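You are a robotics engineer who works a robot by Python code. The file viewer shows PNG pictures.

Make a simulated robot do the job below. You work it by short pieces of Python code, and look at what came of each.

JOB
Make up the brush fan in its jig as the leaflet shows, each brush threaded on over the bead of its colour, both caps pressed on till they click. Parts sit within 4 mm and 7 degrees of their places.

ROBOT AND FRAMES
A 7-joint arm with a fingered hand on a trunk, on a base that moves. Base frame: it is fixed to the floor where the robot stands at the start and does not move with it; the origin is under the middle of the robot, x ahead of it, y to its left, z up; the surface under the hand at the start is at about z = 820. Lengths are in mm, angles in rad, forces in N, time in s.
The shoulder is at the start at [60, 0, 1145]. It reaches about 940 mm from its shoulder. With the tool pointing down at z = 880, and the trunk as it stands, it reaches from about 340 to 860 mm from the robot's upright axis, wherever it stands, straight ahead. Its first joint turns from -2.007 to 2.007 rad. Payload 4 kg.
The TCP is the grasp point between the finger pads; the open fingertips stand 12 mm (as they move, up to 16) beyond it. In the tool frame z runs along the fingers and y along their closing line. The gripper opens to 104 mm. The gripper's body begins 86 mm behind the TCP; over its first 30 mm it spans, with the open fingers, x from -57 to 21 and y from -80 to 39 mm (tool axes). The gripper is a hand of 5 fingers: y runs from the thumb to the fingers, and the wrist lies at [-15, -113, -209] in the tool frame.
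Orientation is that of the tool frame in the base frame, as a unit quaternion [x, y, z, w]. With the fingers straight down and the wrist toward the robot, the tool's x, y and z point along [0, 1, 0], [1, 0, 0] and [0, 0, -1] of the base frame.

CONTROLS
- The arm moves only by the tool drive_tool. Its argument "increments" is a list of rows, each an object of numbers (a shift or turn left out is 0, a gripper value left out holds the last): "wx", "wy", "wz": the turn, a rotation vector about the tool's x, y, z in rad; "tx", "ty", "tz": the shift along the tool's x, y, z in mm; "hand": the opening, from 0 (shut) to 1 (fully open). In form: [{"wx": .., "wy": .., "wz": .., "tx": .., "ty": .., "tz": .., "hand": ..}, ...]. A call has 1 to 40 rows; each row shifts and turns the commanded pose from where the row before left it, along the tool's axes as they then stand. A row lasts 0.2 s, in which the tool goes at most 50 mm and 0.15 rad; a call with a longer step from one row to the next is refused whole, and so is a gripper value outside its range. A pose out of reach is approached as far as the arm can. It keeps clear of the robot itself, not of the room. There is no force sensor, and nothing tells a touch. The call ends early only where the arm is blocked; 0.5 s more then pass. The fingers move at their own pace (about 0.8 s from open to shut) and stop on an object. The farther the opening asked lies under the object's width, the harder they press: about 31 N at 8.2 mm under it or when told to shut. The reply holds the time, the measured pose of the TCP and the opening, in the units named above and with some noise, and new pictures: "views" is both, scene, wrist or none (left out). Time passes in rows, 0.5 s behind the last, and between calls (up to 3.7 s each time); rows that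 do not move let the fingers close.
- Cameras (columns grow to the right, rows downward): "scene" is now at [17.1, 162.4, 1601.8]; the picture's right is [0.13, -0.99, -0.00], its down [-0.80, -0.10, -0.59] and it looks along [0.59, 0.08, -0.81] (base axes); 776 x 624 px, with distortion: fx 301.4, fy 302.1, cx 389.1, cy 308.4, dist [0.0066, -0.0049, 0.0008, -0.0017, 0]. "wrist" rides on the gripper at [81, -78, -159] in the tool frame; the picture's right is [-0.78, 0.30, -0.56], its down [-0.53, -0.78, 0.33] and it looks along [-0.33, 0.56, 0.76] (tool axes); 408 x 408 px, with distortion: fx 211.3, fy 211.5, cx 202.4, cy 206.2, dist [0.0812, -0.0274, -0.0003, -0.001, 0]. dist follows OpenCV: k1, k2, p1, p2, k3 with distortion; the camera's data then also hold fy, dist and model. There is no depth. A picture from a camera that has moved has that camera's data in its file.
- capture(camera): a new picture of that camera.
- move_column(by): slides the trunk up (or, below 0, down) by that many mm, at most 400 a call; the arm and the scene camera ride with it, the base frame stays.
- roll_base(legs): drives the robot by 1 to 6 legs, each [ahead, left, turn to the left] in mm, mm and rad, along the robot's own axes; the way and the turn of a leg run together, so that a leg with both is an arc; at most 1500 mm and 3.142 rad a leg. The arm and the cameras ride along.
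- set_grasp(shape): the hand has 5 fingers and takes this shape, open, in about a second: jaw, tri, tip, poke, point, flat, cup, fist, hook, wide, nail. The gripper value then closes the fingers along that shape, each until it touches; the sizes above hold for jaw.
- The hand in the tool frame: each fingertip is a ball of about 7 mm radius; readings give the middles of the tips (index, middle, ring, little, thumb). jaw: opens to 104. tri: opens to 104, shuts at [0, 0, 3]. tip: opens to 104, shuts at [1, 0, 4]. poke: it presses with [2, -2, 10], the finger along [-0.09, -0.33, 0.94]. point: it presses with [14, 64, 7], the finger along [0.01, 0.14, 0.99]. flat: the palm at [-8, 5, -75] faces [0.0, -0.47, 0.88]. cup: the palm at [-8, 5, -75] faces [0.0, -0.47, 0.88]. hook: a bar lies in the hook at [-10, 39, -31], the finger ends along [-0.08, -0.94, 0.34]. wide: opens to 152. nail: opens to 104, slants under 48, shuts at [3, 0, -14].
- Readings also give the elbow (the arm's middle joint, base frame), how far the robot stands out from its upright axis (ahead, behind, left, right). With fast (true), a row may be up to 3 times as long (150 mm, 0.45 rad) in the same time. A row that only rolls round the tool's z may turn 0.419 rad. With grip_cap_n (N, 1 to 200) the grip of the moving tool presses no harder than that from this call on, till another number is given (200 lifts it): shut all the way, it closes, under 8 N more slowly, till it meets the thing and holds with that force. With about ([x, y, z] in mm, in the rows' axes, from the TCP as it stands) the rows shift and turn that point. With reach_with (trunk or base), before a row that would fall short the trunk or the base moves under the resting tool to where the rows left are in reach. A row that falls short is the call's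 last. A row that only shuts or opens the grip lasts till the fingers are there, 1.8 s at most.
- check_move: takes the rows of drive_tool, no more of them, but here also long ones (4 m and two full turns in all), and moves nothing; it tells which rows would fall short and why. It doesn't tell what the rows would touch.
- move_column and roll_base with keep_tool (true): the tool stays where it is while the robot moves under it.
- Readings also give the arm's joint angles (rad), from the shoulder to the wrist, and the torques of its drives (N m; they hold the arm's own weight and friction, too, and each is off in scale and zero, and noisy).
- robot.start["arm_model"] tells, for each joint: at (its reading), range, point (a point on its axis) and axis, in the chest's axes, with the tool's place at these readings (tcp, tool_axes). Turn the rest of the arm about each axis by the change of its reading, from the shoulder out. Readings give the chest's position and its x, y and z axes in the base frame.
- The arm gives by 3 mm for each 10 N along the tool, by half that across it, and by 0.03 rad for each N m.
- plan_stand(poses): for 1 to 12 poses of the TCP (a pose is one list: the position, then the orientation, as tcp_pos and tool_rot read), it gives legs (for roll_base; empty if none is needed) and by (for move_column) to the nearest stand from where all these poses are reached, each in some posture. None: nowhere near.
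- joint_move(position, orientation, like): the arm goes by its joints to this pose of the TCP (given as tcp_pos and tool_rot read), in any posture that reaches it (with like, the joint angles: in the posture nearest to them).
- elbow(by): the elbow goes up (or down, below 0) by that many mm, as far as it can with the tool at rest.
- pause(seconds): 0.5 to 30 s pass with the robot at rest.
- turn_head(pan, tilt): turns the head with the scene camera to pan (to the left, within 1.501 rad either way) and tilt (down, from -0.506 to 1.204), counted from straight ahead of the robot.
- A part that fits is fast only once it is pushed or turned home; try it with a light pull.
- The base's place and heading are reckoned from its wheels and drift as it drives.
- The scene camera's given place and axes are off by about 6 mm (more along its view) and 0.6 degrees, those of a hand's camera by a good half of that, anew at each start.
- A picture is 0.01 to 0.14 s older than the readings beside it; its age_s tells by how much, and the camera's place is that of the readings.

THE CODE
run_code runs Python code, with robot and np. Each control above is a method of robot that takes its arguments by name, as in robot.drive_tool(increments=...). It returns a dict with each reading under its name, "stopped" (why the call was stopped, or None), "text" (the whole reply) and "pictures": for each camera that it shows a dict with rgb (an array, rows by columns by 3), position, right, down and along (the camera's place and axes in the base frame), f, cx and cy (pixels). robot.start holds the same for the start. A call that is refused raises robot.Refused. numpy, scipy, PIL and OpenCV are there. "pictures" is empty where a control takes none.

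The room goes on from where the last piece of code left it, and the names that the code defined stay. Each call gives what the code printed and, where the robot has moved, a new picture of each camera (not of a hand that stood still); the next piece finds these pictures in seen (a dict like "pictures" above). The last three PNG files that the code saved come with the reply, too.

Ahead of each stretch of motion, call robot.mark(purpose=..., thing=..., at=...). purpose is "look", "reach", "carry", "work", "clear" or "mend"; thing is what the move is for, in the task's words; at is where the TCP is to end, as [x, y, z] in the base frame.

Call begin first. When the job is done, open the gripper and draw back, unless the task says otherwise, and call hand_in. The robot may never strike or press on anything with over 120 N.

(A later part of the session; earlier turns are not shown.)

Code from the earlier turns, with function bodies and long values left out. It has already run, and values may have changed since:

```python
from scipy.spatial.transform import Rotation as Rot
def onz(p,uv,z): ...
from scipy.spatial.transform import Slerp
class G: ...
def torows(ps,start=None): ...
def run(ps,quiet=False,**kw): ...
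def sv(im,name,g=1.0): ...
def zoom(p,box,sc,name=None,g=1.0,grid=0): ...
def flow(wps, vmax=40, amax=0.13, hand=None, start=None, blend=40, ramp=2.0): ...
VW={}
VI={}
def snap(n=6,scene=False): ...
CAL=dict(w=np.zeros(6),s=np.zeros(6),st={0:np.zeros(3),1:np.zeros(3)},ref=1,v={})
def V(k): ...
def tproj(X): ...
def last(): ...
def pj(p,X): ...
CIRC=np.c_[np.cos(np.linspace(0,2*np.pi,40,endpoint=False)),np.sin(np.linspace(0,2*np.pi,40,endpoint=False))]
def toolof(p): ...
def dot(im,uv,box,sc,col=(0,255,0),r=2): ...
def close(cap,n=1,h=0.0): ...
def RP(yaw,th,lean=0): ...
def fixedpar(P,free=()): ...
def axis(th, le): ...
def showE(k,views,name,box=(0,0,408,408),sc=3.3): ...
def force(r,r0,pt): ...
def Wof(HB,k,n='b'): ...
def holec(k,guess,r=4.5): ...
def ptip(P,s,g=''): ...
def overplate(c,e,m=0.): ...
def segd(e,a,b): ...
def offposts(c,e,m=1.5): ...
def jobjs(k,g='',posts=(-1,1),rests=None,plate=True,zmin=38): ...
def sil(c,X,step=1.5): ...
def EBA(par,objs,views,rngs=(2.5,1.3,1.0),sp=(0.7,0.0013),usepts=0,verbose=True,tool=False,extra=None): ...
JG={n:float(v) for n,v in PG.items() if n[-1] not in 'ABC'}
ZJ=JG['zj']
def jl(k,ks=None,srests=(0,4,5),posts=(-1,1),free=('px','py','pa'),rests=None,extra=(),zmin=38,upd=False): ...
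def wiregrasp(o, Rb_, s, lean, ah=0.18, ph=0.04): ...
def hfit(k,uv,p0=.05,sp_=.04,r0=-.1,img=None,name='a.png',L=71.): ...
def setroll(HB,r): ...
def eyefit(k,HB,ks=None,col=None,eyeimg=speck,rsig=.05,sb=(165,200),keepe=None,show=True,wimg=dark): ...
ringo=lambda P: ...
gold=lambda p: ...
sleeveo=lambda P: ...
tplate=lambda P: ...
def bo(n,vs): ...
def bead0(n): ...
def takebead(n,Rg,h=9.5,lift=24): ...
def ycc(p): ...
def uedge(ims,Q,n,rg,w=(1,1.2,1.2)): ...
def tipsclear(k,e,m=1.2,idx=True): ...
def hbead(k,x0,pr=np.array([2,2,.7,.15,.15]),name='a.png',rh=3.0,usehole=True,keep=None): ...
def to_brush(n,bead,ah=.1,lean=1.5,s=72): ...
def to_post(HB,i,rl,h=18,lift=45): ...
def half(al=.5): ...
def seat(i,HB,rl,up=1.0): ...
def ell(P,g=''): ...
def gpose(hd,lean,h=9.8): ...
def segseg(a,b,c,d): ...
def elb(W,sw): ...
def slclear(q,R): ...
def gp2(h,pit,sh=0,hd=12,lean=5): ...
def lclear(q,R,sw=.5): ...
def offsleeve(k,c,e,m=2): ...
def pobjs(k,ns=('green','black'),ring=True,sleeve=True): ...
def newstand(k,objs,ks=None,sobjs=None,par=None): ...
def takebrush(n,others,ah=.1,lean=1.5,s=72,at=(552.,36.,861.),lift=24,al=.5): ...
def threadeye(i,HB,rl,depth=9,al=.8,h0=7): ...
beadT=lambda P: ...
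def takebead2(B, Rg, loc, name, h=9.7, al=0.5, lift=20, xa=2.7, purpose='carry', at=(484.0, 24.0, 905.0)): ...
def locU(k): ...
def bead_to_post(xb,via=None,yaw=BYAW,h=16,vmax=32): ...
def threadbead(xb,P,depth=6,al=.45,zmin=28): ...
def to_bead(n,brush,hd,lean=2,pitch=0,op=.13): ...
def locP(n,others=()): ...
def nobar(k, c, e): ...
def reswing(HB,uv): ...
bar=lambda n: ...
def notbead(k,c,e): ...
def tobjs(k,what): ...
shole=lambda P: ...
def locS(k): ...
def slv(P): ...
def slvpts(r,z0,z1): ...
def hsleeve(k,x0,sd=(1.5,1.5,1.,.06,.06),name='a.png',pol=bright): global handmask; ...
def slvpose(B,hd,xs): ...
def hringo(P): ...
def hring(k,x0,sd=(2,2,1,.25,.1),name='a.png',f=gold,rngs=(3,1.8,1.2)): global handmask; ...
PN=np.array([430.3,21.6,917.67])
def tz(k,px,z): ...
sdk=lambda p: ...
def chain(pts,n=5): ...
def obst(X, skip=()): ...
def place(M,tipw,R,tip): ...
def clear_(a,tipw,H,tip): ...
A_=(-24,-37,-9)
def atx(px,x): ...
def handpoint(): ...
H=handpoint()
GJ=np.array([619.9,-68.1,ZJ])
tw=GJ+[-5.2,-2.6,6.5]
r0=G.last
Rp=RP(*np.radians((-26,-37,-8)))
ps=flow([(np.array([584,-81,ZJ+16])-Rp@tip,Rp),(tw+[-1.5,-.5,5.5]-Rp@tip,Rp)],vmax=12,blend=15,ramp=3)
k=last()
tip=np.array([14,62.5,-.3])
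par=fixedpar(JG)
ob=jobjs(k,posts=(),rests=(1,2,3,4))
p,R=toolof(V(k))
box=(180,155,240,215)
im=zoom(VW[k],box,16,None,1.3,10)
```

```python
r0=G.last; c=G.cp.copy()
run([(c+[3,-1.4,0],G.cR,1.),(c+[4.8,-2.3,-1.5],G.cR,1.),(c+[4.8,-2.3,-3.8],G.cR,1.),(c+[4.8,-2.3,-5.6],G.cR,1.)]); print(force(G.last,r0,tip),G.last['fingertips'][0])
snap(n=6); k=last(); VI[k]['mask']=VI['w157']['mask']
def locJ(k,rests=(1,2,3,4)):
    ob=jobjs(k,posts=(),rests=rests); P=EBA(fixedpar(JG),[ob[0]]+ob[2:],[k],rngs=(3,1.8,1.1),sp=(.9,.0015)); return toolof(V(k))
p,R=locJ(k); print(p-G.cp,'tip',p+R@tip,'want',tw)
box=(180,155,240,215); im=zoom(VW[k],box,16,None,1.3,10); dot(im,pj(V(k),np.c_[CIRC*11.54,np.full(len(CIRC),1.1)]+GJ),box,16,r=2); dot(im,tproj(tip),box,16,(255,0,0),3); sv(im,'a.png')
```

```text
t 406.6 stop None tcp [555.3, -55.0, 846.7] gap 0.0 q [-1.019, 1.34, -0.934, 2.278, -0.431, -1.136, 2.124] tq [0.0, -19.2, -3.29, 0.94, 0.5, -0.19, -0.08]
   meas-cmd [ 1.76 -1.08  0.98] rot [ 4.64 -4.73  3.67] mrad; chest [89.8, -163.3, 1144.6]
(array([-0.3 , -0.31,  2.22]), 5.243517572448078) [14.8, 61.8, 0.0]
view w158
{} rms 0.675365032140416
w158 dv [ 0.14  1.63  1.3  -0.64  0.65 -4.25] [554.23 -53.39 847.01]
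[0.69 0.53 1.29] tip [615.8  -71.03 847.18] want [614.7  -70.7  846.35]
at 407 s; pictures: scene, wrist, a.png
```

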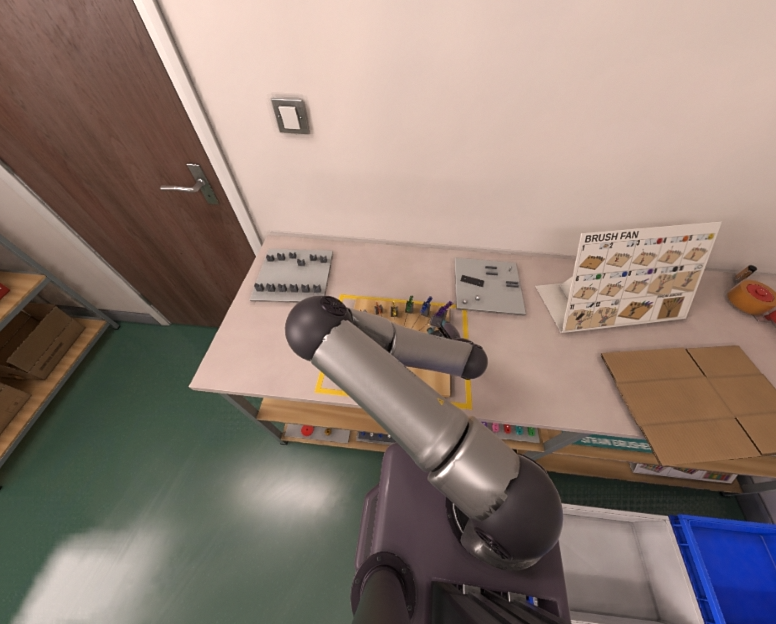

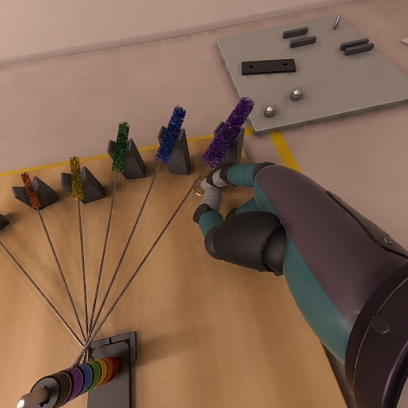

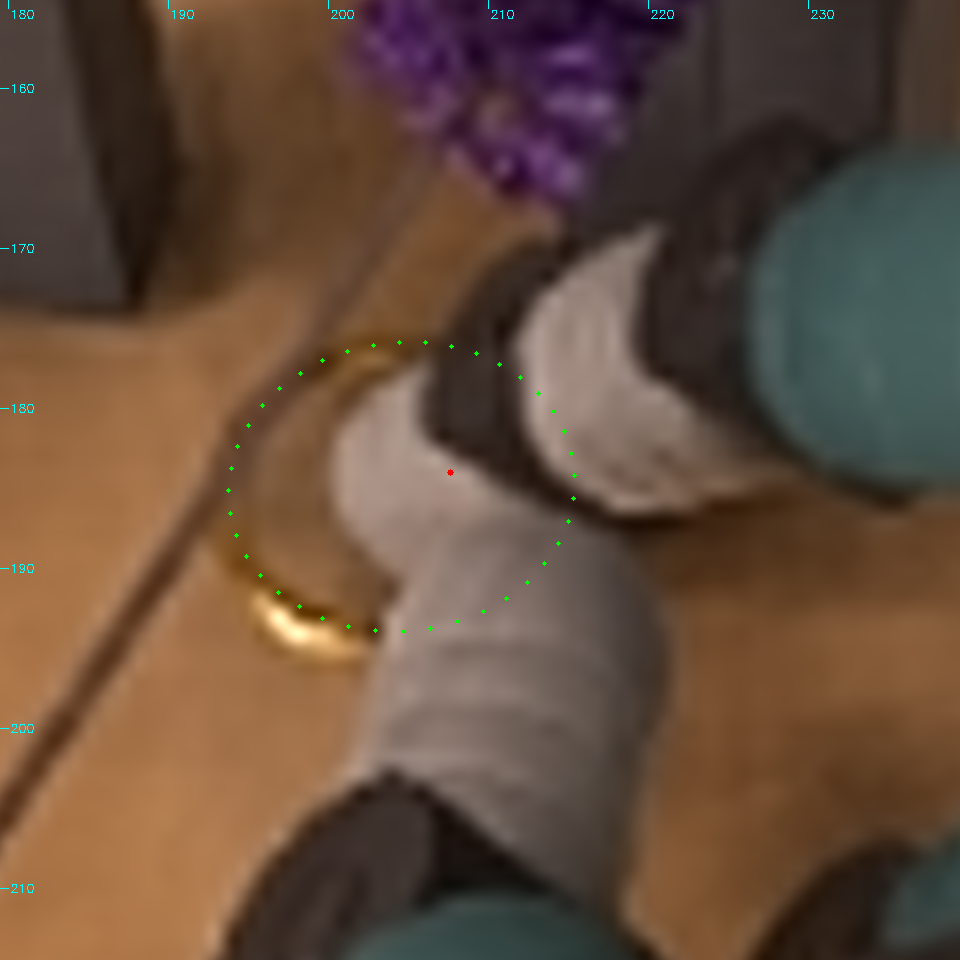

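```python
c=G.cp.copy(); d=np.array([543-615.8,-88+71,-.3])
robot.mark(purpose='mend',thing='gold ring',at=[float(v) for v in c+d])
run(flow([(c+d,G.cR)],vmax=7,ramp=2.5)); print(force(G.last,r0,tip),G.last['fingertips'][0])
snap(n=6,scene=True); k=last(); VI[k]['mask']=VI['w157']['mask']
p,R=locJ(k,(1,2,3,4,5)); print(p-G.cp,'tip',p+R@tip)
box=(150,120,270,240); im=zoom(VW[k],box,10,None,1.3,10); sv(im,'a.png')
```

```text
t 409.8 stop None tcp [482.8, -72.5, 846.3] gap 0.0 q [-1.052, 1.403, -0.855, 2.475, -0.284, -1.332, 2.03] tq [0.55, -16.73, -1.92, 3.78, -0.52, 0.21, -0.11]
   meas-cmd [ 2.06 -1.58  0.88] rot [ -0.24 -11.06   7.67] mrad; chest [89.9, -163.2, 1144.1]
(array([7.14, 1.28, 1.47]), 15.463119328908583) [14.2, 63.1, -0.1]
view w159
{} rms 0.5257197397628971
w159 dv [ 0.91  1.42  1.   -0.61 -0.19 -3.74] [482.72 -70.08 846.35]
[1.98 0.84 0.93] tip [544.35 -87.48 846.98]
at 410 s; pictures: scene, wrist, a.png
```

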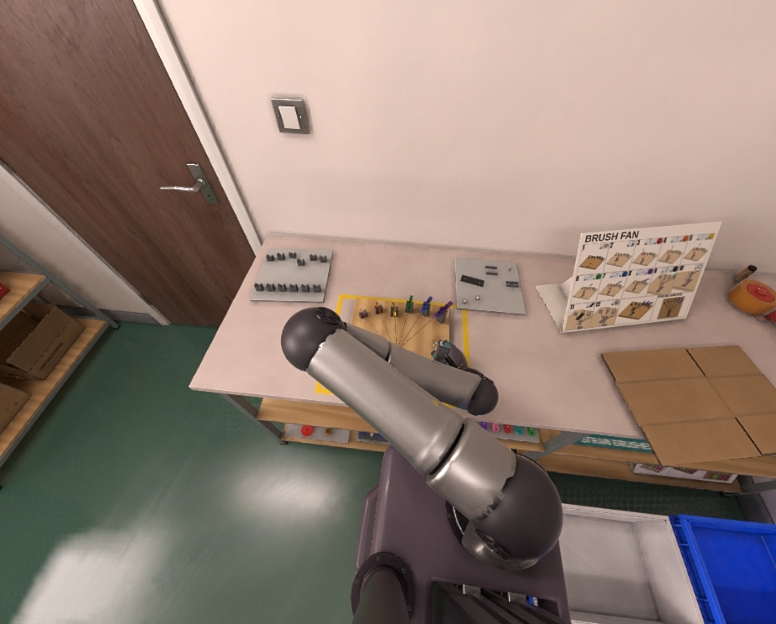

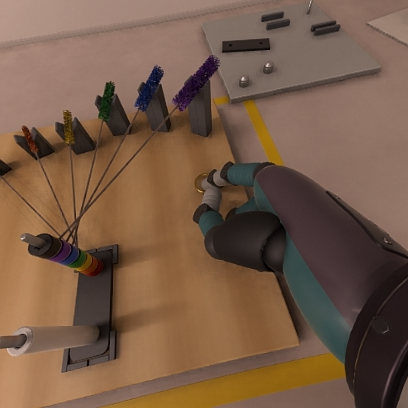

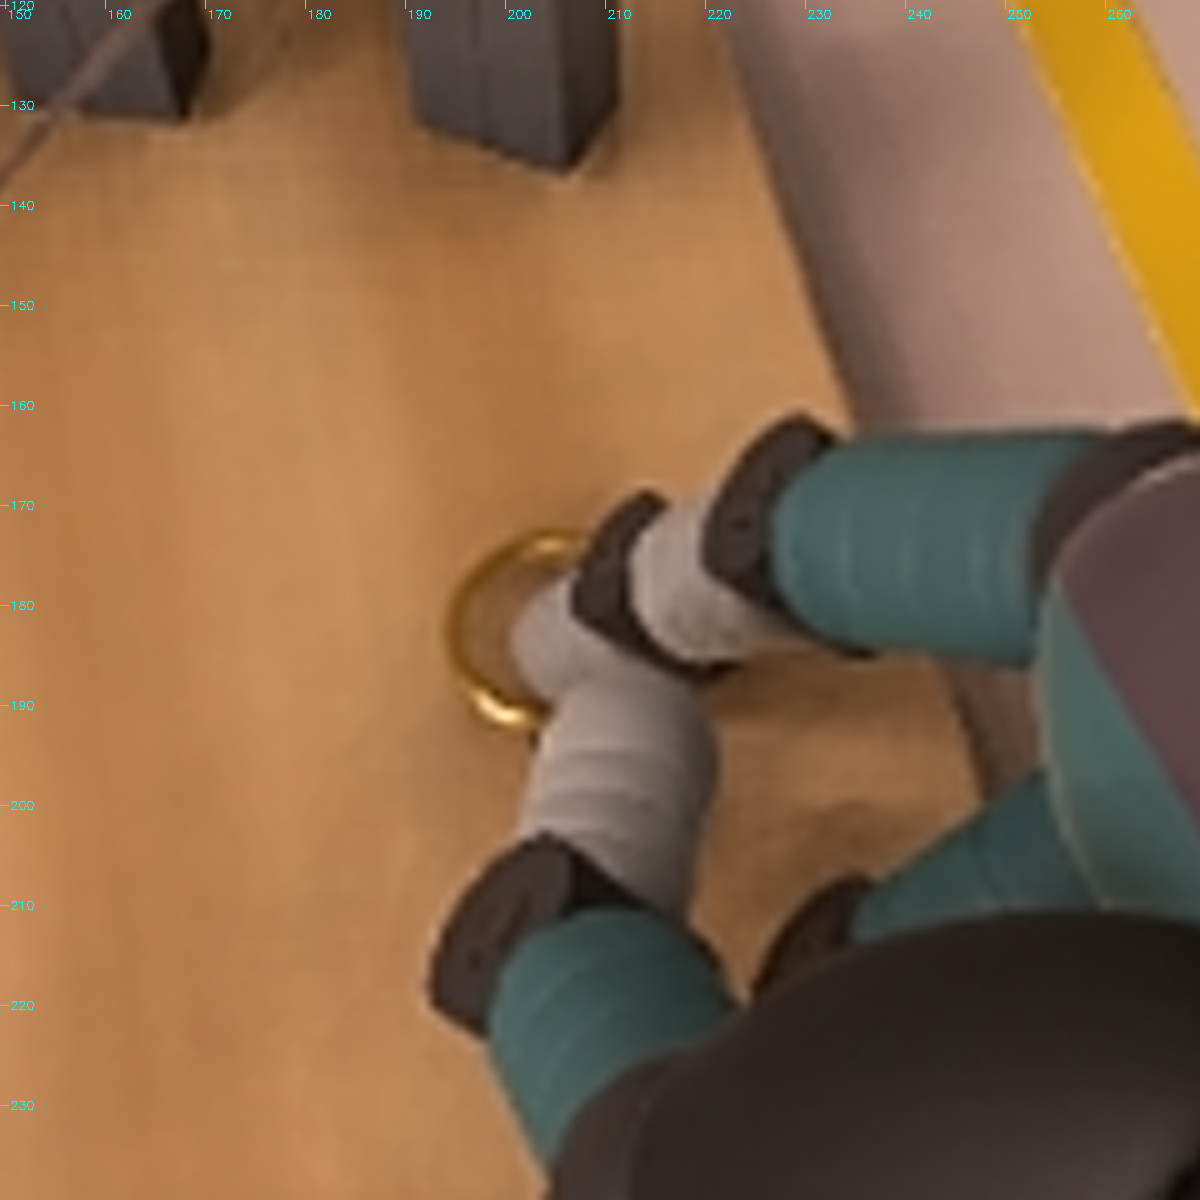

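```python
GJ=onz(V(k),[(205,182.7)],ZJ+1.1).ravel()-[0,0,1.1]; print(GJ)
Rg=RP(np.radians(-48),0,np.radians(.5)); qh=GJ-Rg@[2.4,-.8,0]+[0,0,27]; p0=G.cp.copy(); R0_=G.cR.copy(); Rm=Slerp([0,1],Rot.from_matrix([R0_,Rg]))
ps=flow([(p0+[1,0,18],R0_),((p0+qh)/2+[0,-3,24],Rm(.5).as_matrix()),(qh,Rg)],vmax=20,amax=.12,blend=8,ramp=2)
M=np.r_[H[0],H[1]]
for a,b,c in ps:
    X=np.c_[M[:,:3]@b.T+a,M[:,3]]; print(round(min(obst(X).values())),round((X[:,2]-X[:,3]).min()-ZJ),end='; ')
t=robot.check_move(increments=torows(ps+[(qh-[0,0,36],Rg,1)]))['text']; print(t[:50]); assert t.startswith('every')
robot.mark(purpose='mend',thing='gold ring',at=[float(v) for v in qh-[0,0,34]])
run(ps)
r=robot.set_grasp(shape='nail'); G.last=r; G.hand=1.; print(r['fingertips'])
snap(n=6,scene=True); k=last()
par=fixedpar(JG); par.update({'gx':(GJ[0],2),'gy':(GJ[1],2),'gR':(11.54,0),'gz':(1.1,0),'zt':(ZJ,0)})
P=EBA(par,jobjs(k,posts=(),rests=(3,4,5))+[(ringo,sdk,[k],None,'r',.35)],[k],rngs=(3,1.8,1.1),sp=(.9,.0015)); showE(k,[k],'b.png')
box=(150,220,220,290); im=zoom(VW[k],box,14,None,1.3,10); dot(im,pj(V(k),ringo(P)),box,14,r=2); sv(im,'a.png')
```

```text
[550.8  -85.41 839.85]
58 4; 53 16; 46 22; 41 26; 38 31; 34 31; 28 28; 22 25; 17 23; 15 22; every row is in reach
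fingertips at the last pose,
t 412.3 stop None tcp [550.8, -86.9, 867.1] gap 0.0 q [-0.895, 0.812, -0.522, 2.084, -0.986, 0.325, 2.335] tq [0.35, -21.55, -2.17, -1.98, -0.13, 0.67, -0.01]
   meas-cmd [1.25 0.71 0.24] rot [ 1.16 -2.63  1.61] mrad; chest [89.6, -162.1, 1145.3]
[[0.7, 58.4, 2.5], [-8.0, -4.6, -48.1], [-25.1, -7.9, -56.6], [-35.3, -8.4, -62.8], [0.9, -55.3, 3.6]]
view w160
{'gx': 549.122, 'gy': -87.334} rms 0.6129155736856471
w160 dv [ 0.49  1.8   1.51 -0.52 -4.84 -1.53] [550.27 -85.58 866.89]
at 413 s; pictures: scene, wrist, b.png, a.png
```

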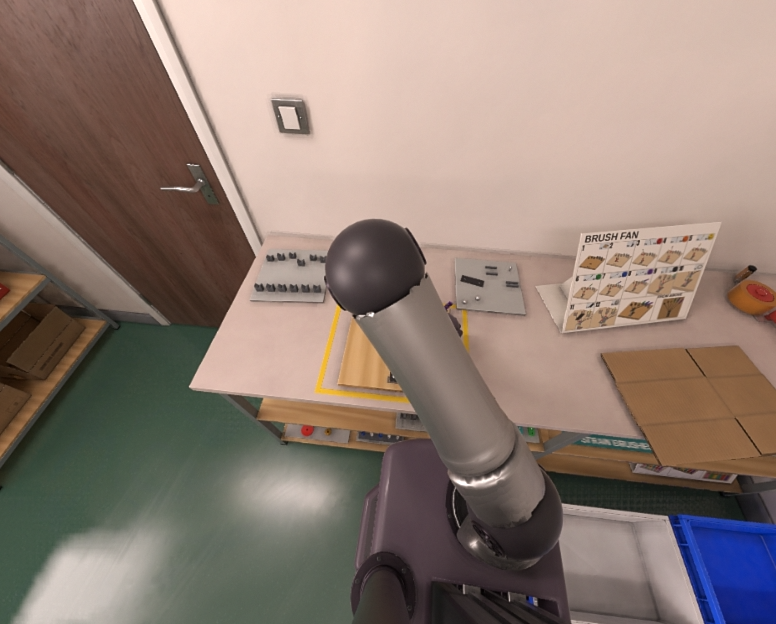

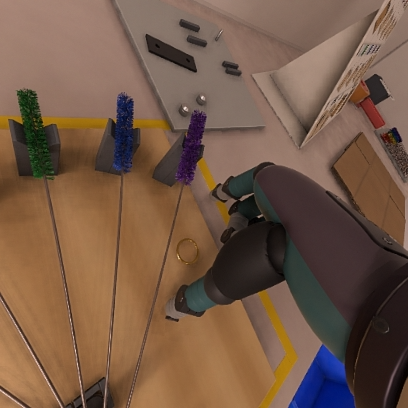

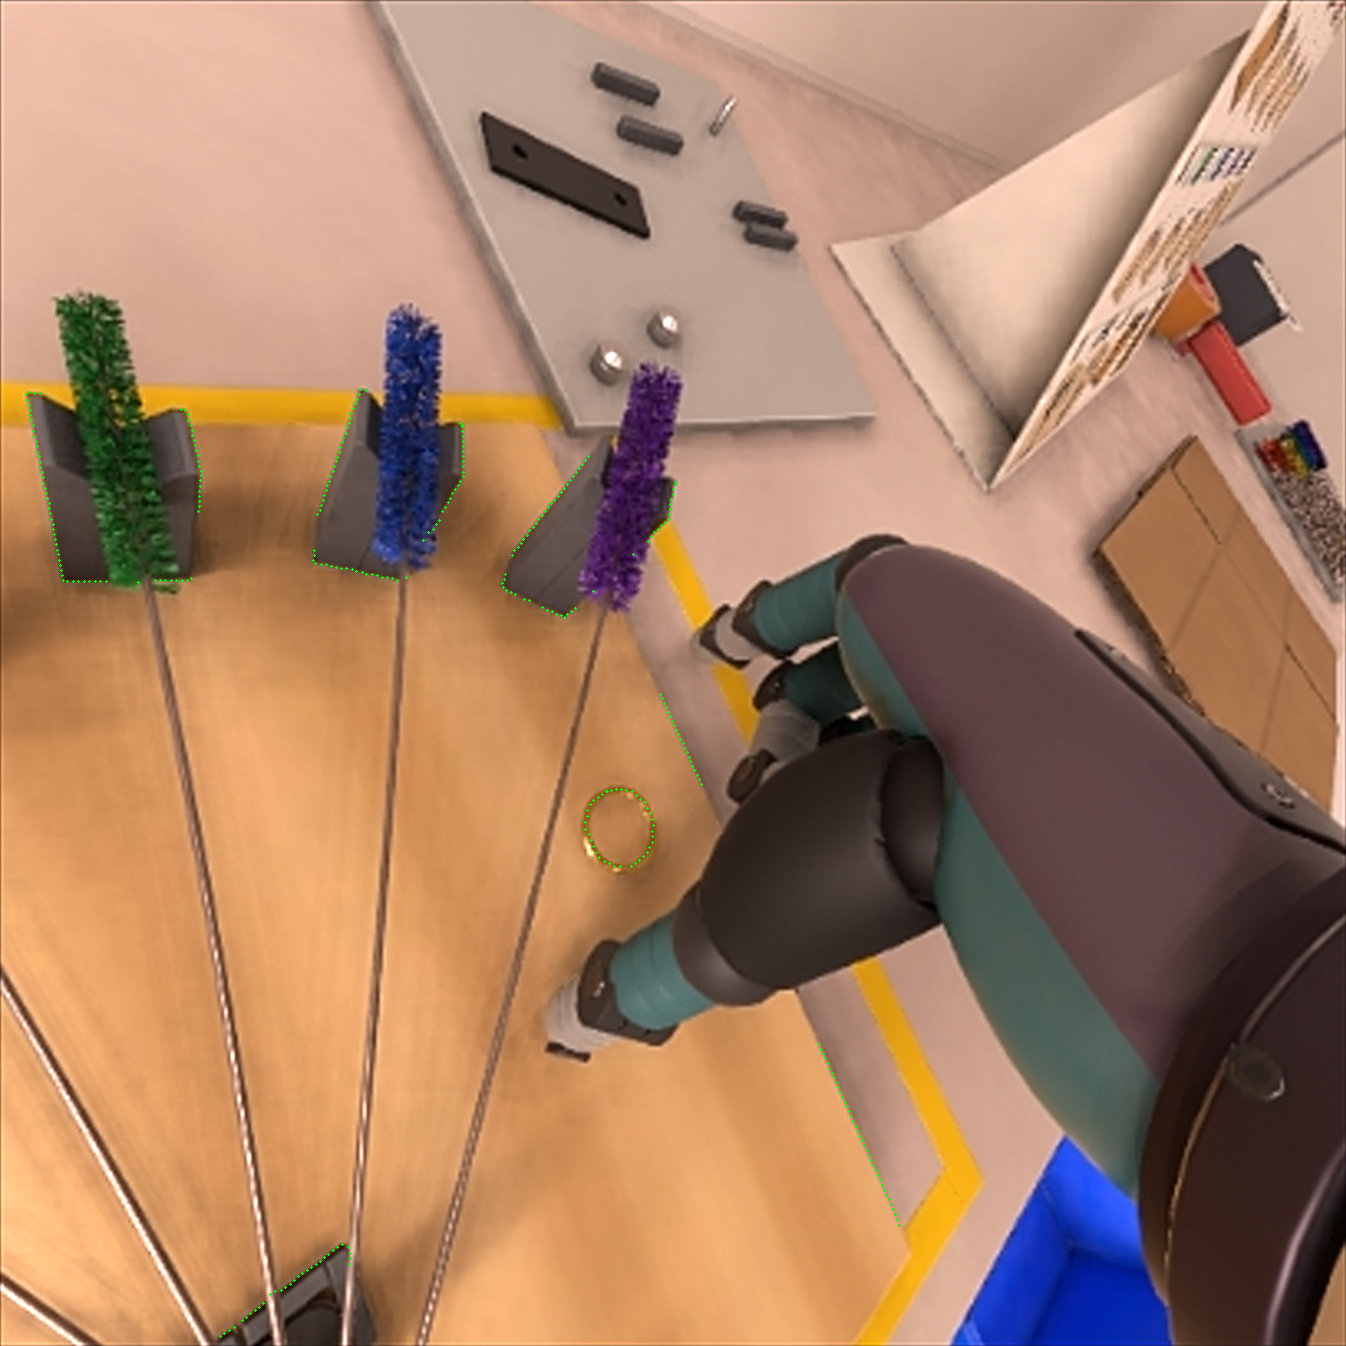

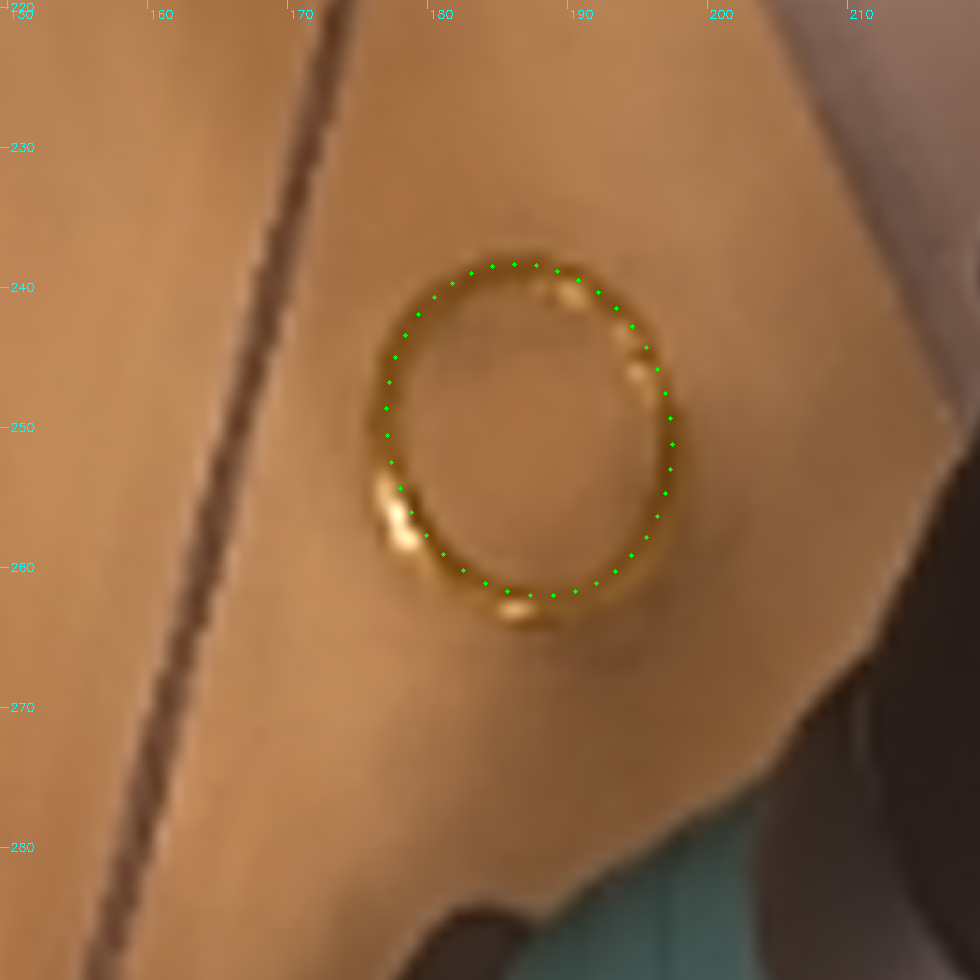

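```python
GJ=np.array([548.8,-87.1,ZJ]); half(.6); r0=G.last
qg=GJ-Rg@[1.5,-.8,-7]; qg[2]=ZJ-6.2
run(flow([(qg+[0,0,14],Rg,.335),(qg,Rg,.335)],vmax=6.5,ramp=2,blend=5)); print(force(G.last,r0,(3,0,-6)),G.last['fingertips'][::4])
snap(n=6); k=last()
def locR(k):
    par=fixedpar(JG); par.update({'gx':(GJ[0],2),'gy':(GJ[1],2),'gR':(11.54,0),'gz':(1.1,0),'zt':(ZJ,0)})
    P=EBA(par,jobjs(k,posts=(),rests=(4,5))+[(ringo,sdk,[k],None,'r',.35)],[k],rngs=(3,1.8,1.1),sp=(.9,.0015)); p,R=toolof(V(k)); print(p-G.cp,'ring in tool',R.T@(np.array([P['gx'],P['gy'],ZJ+1.1])-p))
    box=(175,205,235,280); im=zoom(VW[k],box,14,None,1.3,10); dot(im,pj(V(k),ringo(P)),box,14,r=2); sv(im,'a.png')
locR(k)
```

```text
t 415.8 stop None tcp [548.5, -90.8, 833.6] gap 34.8 q [-0.949, 0.951, -0.583, 2.068, -1.0, 0.218, 2.435] tq [-0.49, -22.51, -3.01, -0.77, -0.19, 0.56, 0.08]
   meas-cmd [ 0.24 -2.06 -0.05] rot [ 3.03 -1.91  1.61] mrad; chest [89.5, -162.0, 1145.3]
(array([ 1.7 , -0.81, -4.72]), 10.117103061987383) [[1.7, 24.8, -13.7], [0.5, -24.6, -14.7]]
view w161
{'gx': 549.196, 'gy': -87.349} rms 0.6517943324791439
w161 dv [ 1.39  0.92 -0.91 -0.71  0.63 -3.69] [547.98 -88.71 833.64]
[-0.28  0.04 -0.01] ring in tool [ 1.85 -0.14 -7.3 ]
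at 416 s; pictures: scene, wrist, a.png
```

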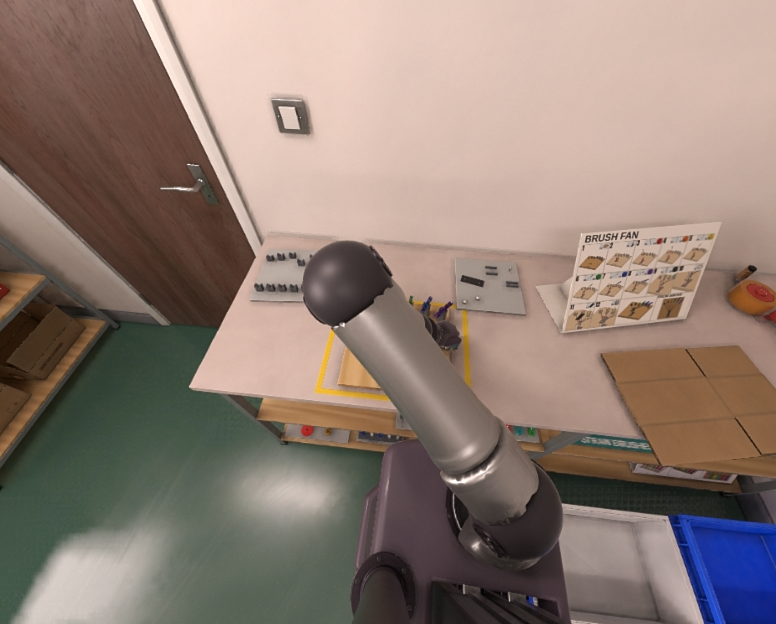

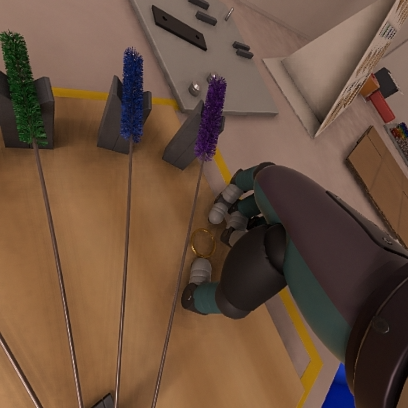

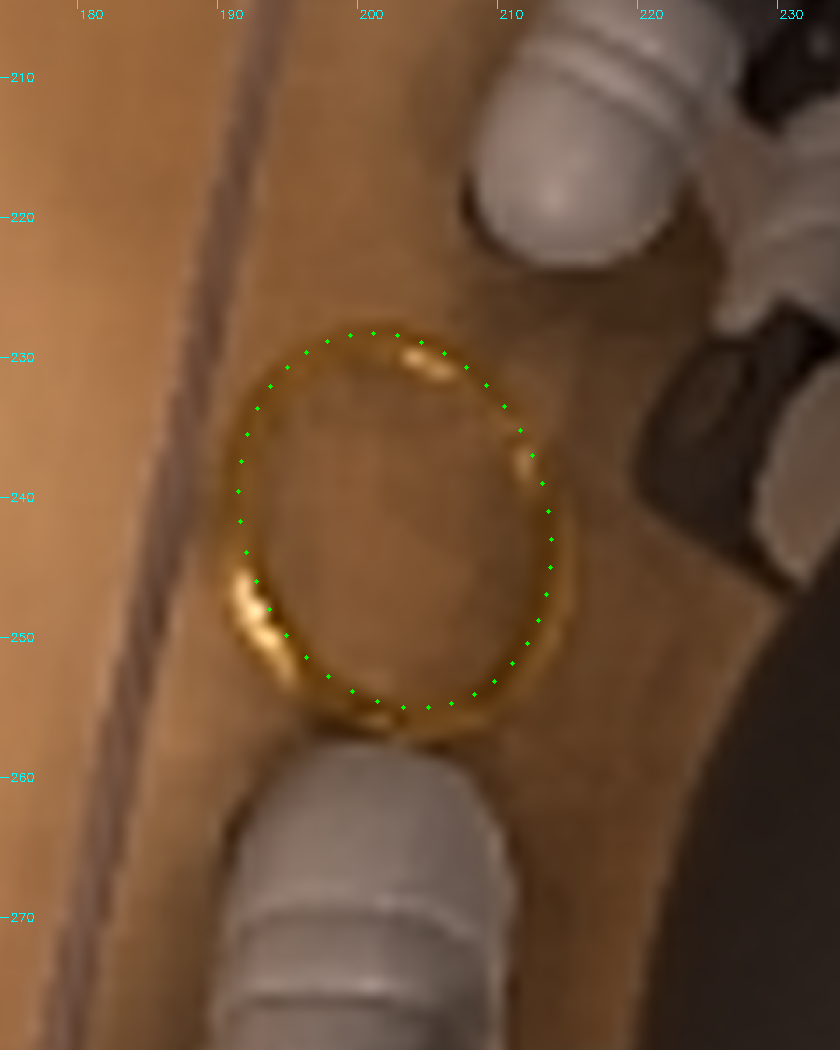

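```python
r1=G.last; c=G.cp+[0,0,-2.3]
run([(c,G.cR,G.hand)]); print(force(G.last,r1,(3,0,-6)),G.last['fingertips'][::4])
snap(n=6); k=last(); locR(k)
def handnail(g=17):
    return np.concatenate([chain(c) for c in ([(2.6,g,-13,7),(5,g+12,-25,9),(9,g+18,-45,10),(12,22.8,-82.8,12),(8,-20,-105,15)],[(-7,25,-80,13),(-8,25,-33,9.5),(-9,0,-26,8.5),(-9,-4,-47,7)],[(-26,22,-80,13),(-26,20,-36,9),(-26,-4,-34,8),(-25,-8,-56,7)],[(-45,15,-85,13),(-47,17,-50,9),(-43,-3,-45,8),(-37,-10,-63,7)],
        [(2,-30,-91,18),(-3,-32,-63,19),(0,-g-24,-42,14),(2,-g-24,-25,10.5),(2.4,-g,-14.8,8)],[(-40,10,-90,16),(-40,-45,-120,18),(-15,-113,-209,40)],[(20,-60,-130,15),(81,-78,-159,25)])])
MN=handnail(); xr=np.array([2.8,-.8,-8.2,0,0.]); Rq=RP(np.radians(-55),np.radians(-18),0); Rm=Slerp([0,1],Rot.from_matrix([G.cR,Rq]))
rp=lambda P_,f:(np.array(P_,float)-Rm(f).as_matrix()@xr[:3],Rm(f).as_matrix(),0.)
p0=G.cp.copy(); off=np.array([-.7,-1.5,0])
lift=[(p0+[0,0,5],G.cR,0.),(p0+[-1,-1,14],G.cR,0.)]
ps=flow([rp([520,-78,868],.25),rp([455,-35,925],.8),rp([436,5,940],1),rp(np.r_[PN[:2],936]+off,1)],start=lift[-1][:2],vmax=28,blend=14,ramp=1.8)
ps=lift+[(a,b,0.) for a,b,c in ps]+[rp(np.r_[PN[:2],z]+off,1) for z in (932,926,920,915.5)]
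for a,b,c in ps:
    X=np.c_[MN[:,:3]@b.T+a,MN[:,3]]; d=obst(X); print(min(d,key=d.get),round(min(d.values())),end='; ')
print(len(ps),robot.check_move(increments=torows(ps))['text'][:40])
```

```text
t 416.5 stop None tcp [548.6, -91.7, 832.5] gap 34.7 q [-0.955, 0.958, -0.586, 2.066, -0.998, 0.213, 2.44] tq [-0.67, -20.09, -2.19, -0.92, -0.07, 0.24, 0.03]
   meas-cmd [ 0.34 -2.96  1.15] rot [ 3.75 -3.78  1.62] mrad; chest [89.2, -162.1, 1145.3]
(array([-1.79,  0.73,  6.7 ]), 3.203229488449771) [[1.7, 24.8, -13.7], [0.5, -24.6, -14.7]]
view w162
{'gx': 549.262, 'gy': -87.258} rms 0.6606941627170376
w162 dv [ 0.48  1.04 -0.14 -0.58 -0.04 -4.07] [548.06 -89.38 832.52]
[-0.2  -0.64  1.17] ring in tool [ 2.37 -0.71 -8.42]
h5 22; h5 25; w5 28; w5 36; w5 39; near 36; near 21; near 16; near 16; near 16; near 16; near 12; near 7; near 3; near 1; 15 every row is in reach
fingertips at the
at 417 s; pictures: scene, wrist, a.png
```

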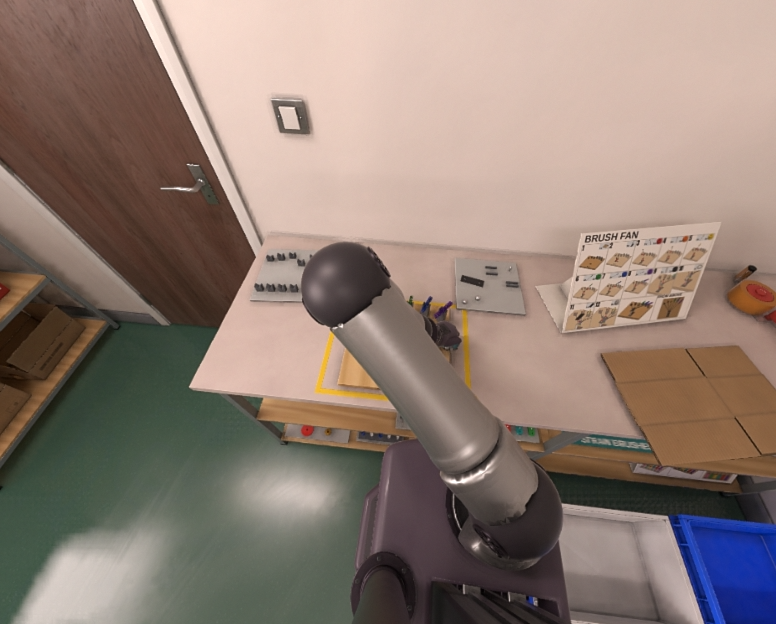

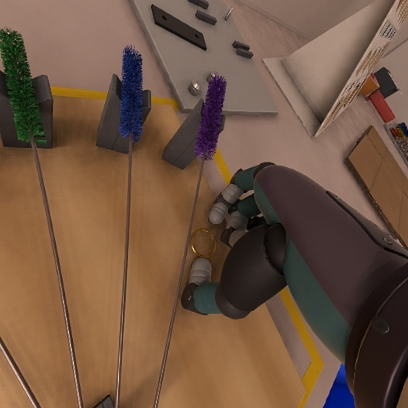

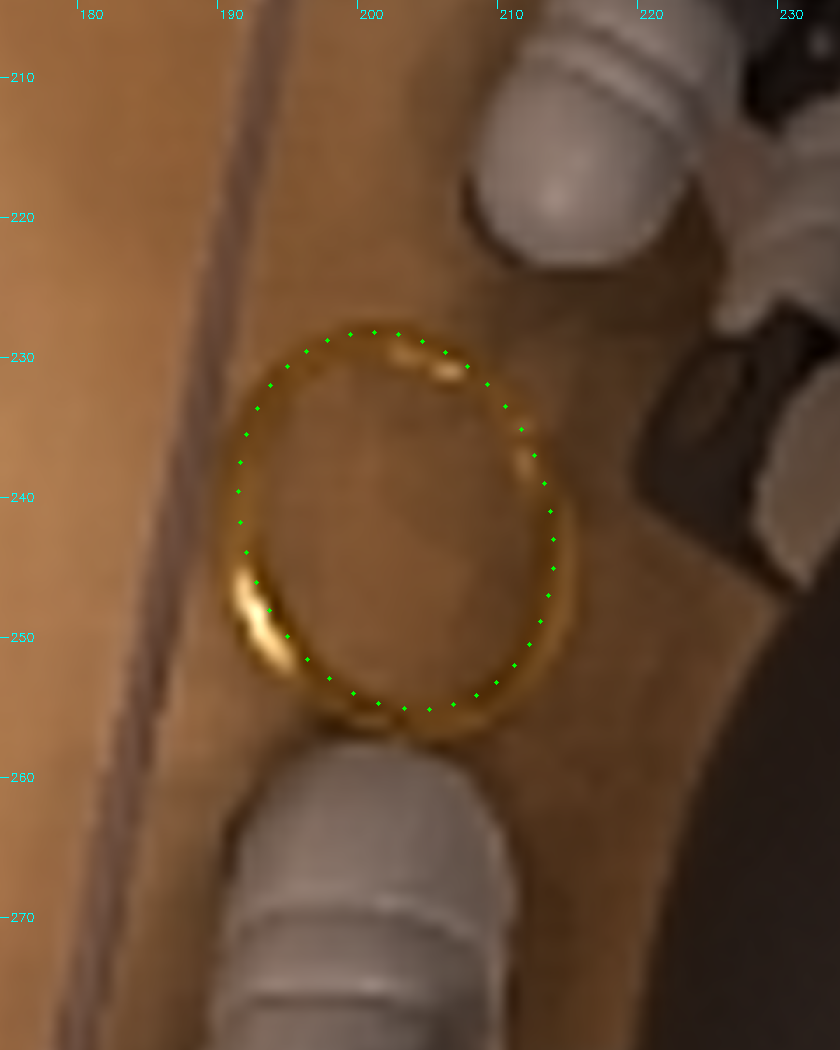

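```python
close(5)
robot.mark(purpose='carry',thing='gold ring',at=[430.,21.,841.])
r=run(ps[:2],grip_cap_n=2.5); print(r['fingertips'][::4])
if 15<r['finger_gap']<24:
    r=run(ps[2:],grip_cap_n=2.5); print(r['fingertips'][::4])
snap(n=5); k=last()
box=(150,190,250,300); im=zoom(VW[k],box,11,None,1.4,10); sv(im,'b.png')
```

```text
t 417.4 stop None tcp [548.8, -91.7, 832.5] gap 24.2 q [-0.951, 0.956, -0.585, 2.066, -0.998, 0.213, 2.438] tq [-0.1, -19.99, -1.95, -0.84, -0.13, 0.1, 0.0]
   meas-cmd [ 0.54 -2.96  1.15] rot [ 5.61 -3.06  1.62] mrad; chest [89.4, -162.1, 1145.3]
[[3.2, 16.2, -13.2], [-9.1, -3.4, -46.4], [-23.9, -7.9, -54.7], [-35.9, -9.1, -62.0], [2.8, -21.1, -15.3]]
t 418.4 stop None tcp [547.0, -91.5, 844.8] gap 19.1 q [-0.922, 0.897, -0.552, 2.082, -1.045, 0.257, 2.445] tq [0.4, -22.02, -2.31, -1.19, -0.06, 0.75, -0.03]
   meas-cmd [-0.26 -1.76 -0.55] rot [ 3.03 -1.91  1.61] mrad; chest [89.6, -162.0, 1145.7]
[[3.3, 12.6, -13.4], [2.0, -23.0, -14.4]]
t 421.5 stop None tcp [429.9, 17.2, 906.6] gap 18.4 q [-1.688, 0.757, -0.782, 2.327, -0.637, 0.337, 2.737] tq [0.4, -15.73, -2.13, -1.04, -0.18, 0.52, 0.05]
   meas-cmd [-0.05 -2.17 -0.24] rot [-4.16  5.31  1.85] mrad; chest [89.1, -163.4, 1146.2]
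[[3.3, 12.6, -13.4], [2.0, -23.0, -14.4]]
view w163
at 421 s; pictures: scene, wrist, b.png
```

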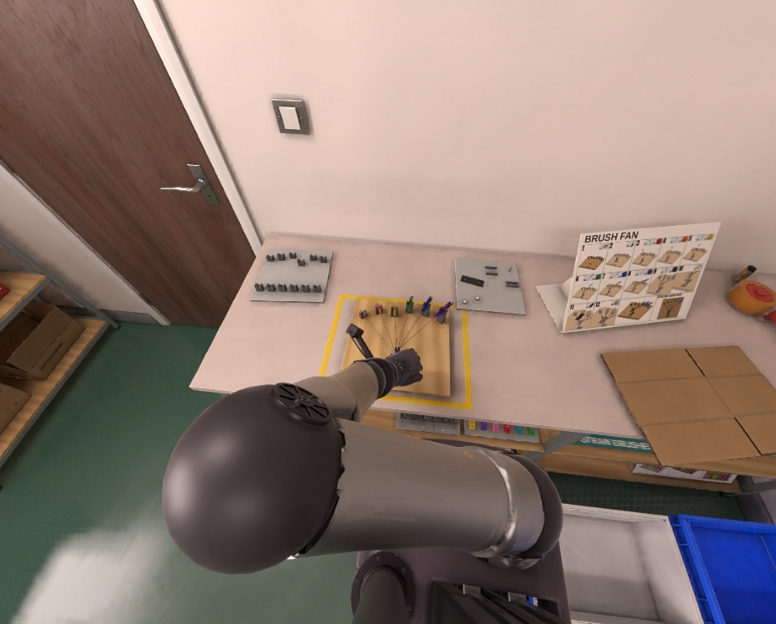

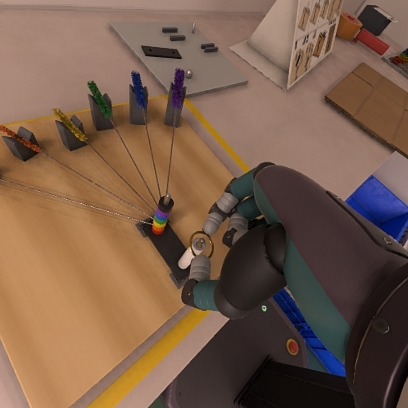

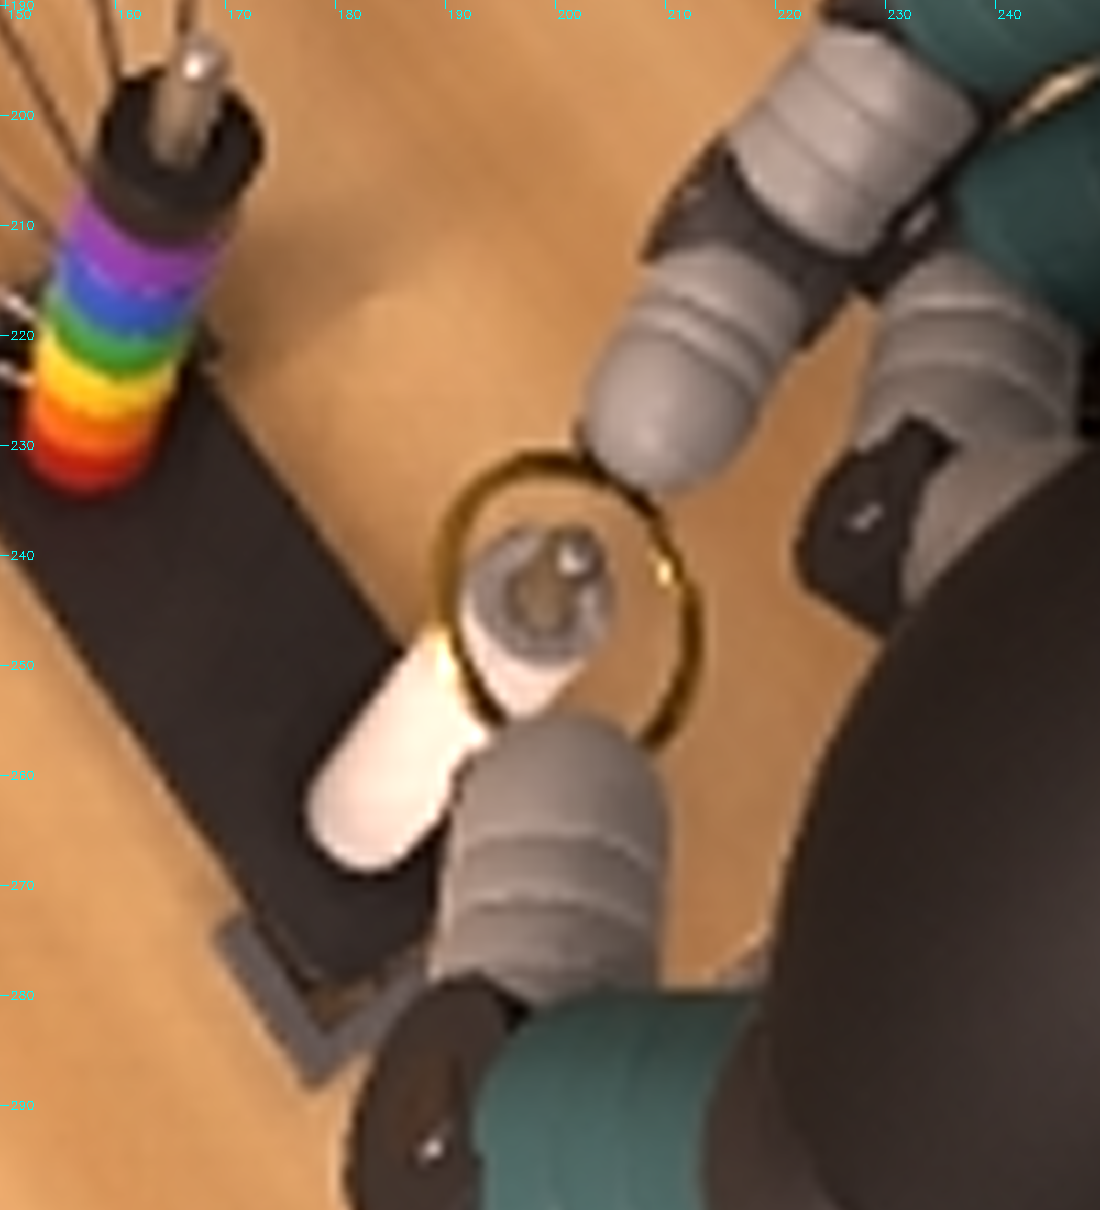

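```python
xr=hring(k,[2.8,-4.6,-8.2,0,0],f=sdk,sd=(1.5,1.5,.6,.12,.08),rngs=(2,1.4,1.))
c=tproj(xr[:3])[0]; VI[k]['mask']=[(c,c,17)]
P=jl(k,rests=(1,2,3,4,5),posts=(),free=()); p,R=toolof(V(k)); b=p+R@xr[:3]; print('ring',b,'normal',R@axis(xr[3],xr[4]))
print('post tip',onz(V(k),[(201.6,240.3)],917.67),'sleeve top',onz(V(k),[(198.6,243.4)],906.5),'sleeve foot',onz(V(k),[(182.6,263.5)],842.85))
```

```text
{'x': 2.592, 'y': -4.092, 'z': -8.225, 'th': 0.039, 'le': 0.037} rms 0.4272461931826978
[ 2.59 -4.09 -8.23] [2.21 2.11] {'x': 0.21, 'y': 0.228, 'z': 0.377, 'th': 0.017, 'le': 0.019}
tcp [429.66  18.97 905.95] -cmd [-0.3  -0.4  -0.88] dv [ 1.19  0.96 -0.73  0.25 -3.43 -1.34] {} rms 0.44 far post [480.19  23.67 917.67]
ring [427.27  22.3  914.57] normal [-0.26 -0.23  0.94]
post tip [430.04  21.4  917.67] sleeve top [430.7   20.17 906.5 ] sleeve foot [429.94  21.29 842.85]
at 421 s; pictures: a.png
```

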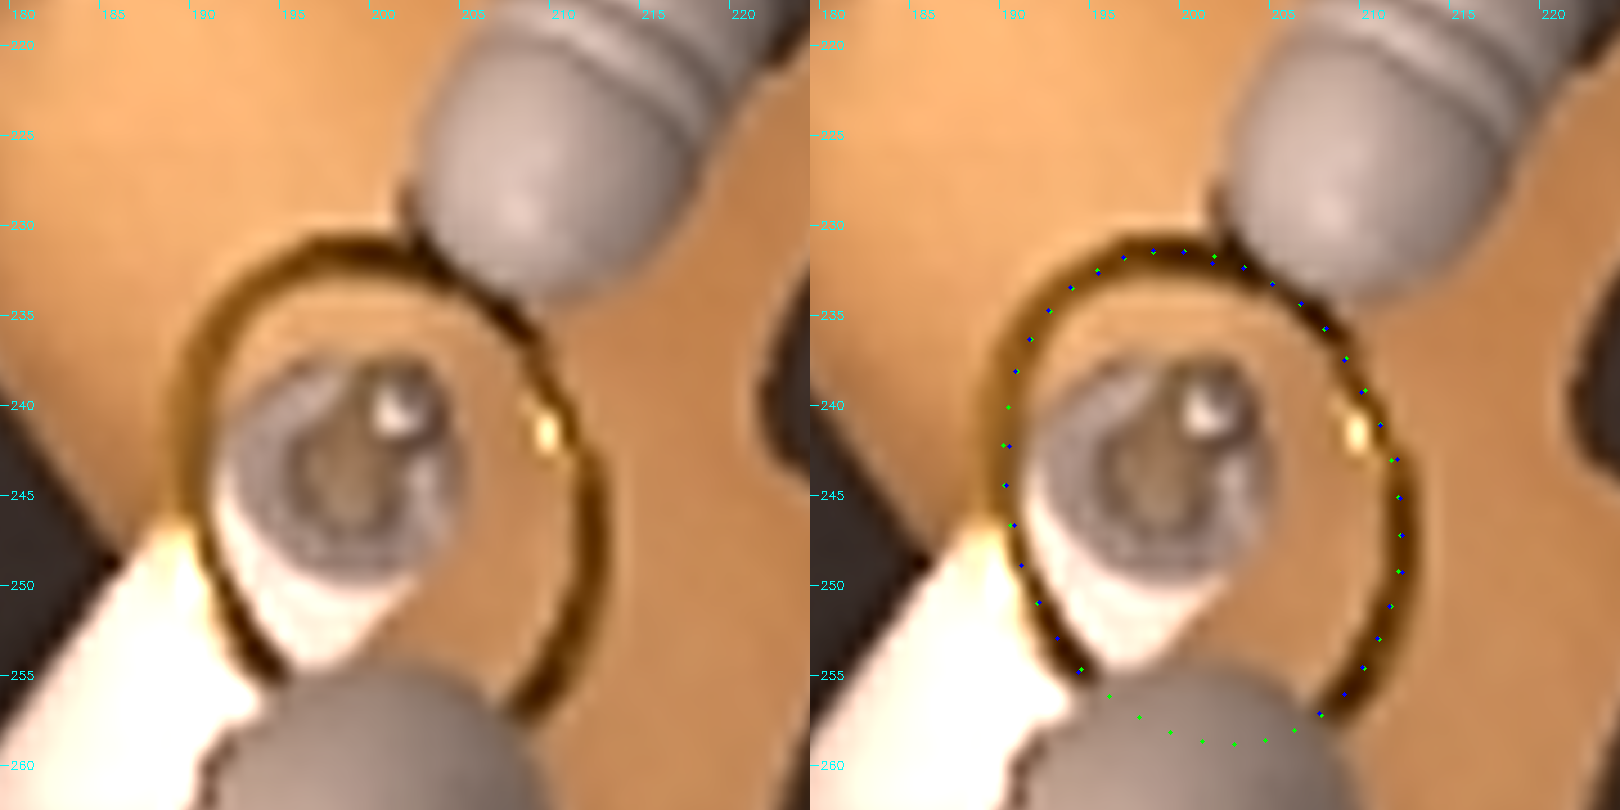

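```python
r0=G.last; PN=np.array([430.0,21.35,917.67]); c=G.cp+[2.4,-.6,0]
zs=[1,4,10,18,27,36,45,53,59,63,65]
run([(c-[0,0,z],G.cR,0.) for z in zs],grip_cap_n=2.5); print(force(G.last,r0,(3,0,-6)),G.last['fingertips'][::4])
snap(n=5); k=last(); c_=tproj(xr[:3])[0]; VI[k]['mask']=[(c_,c_,17)]
P=jl(k,rests=(2,3,4,5),posts=(),free=()); p,R=toolof(V(k)); b=p+R@xr[:3]; print('ring',b)
box=(150,170,270,300); im=zoom(VW[k],box,10,None,1.5,10); dot(im,tproj(hringo(dict(zip(('x','y','z','th','le'),xr)))),box,10,r=1); sv(im,'b.png')
```

```text
t 424.0 stop None tcp [430.7, 16.0, 841.8] gap 18.4 q [-1.688, 1.045, -0.744, 2.272, -0.414, 0.152, 2.686] tq [-0.61, -18.23, -2.79, 1.08, -0.04, 0.46, 0.06]
   meas-cmd [-1.65 -2.77 -0.04] rot [-4.16  5.31  1.85] mrad; chest [89.0, -163.3, 1145.8]
(array([ 5.98, -1.35, -9.55]), 23.083360295265756) [[3.3, 12.6, -13.4], [2.1, -21.4, -14.5]]
view w164
tcp [431.17  18.17 841.98] -cmd [-1.18 -0.61  0.14] dv [ 0.82  1.42 -0.94 -0.62  0.01 -3.55] {} rms 0.46 far post [480.19  23.67 917.67]
ring [428.78  21.49 850.6 ]
at 424 s; pictures: scene, wrist, b.png
```

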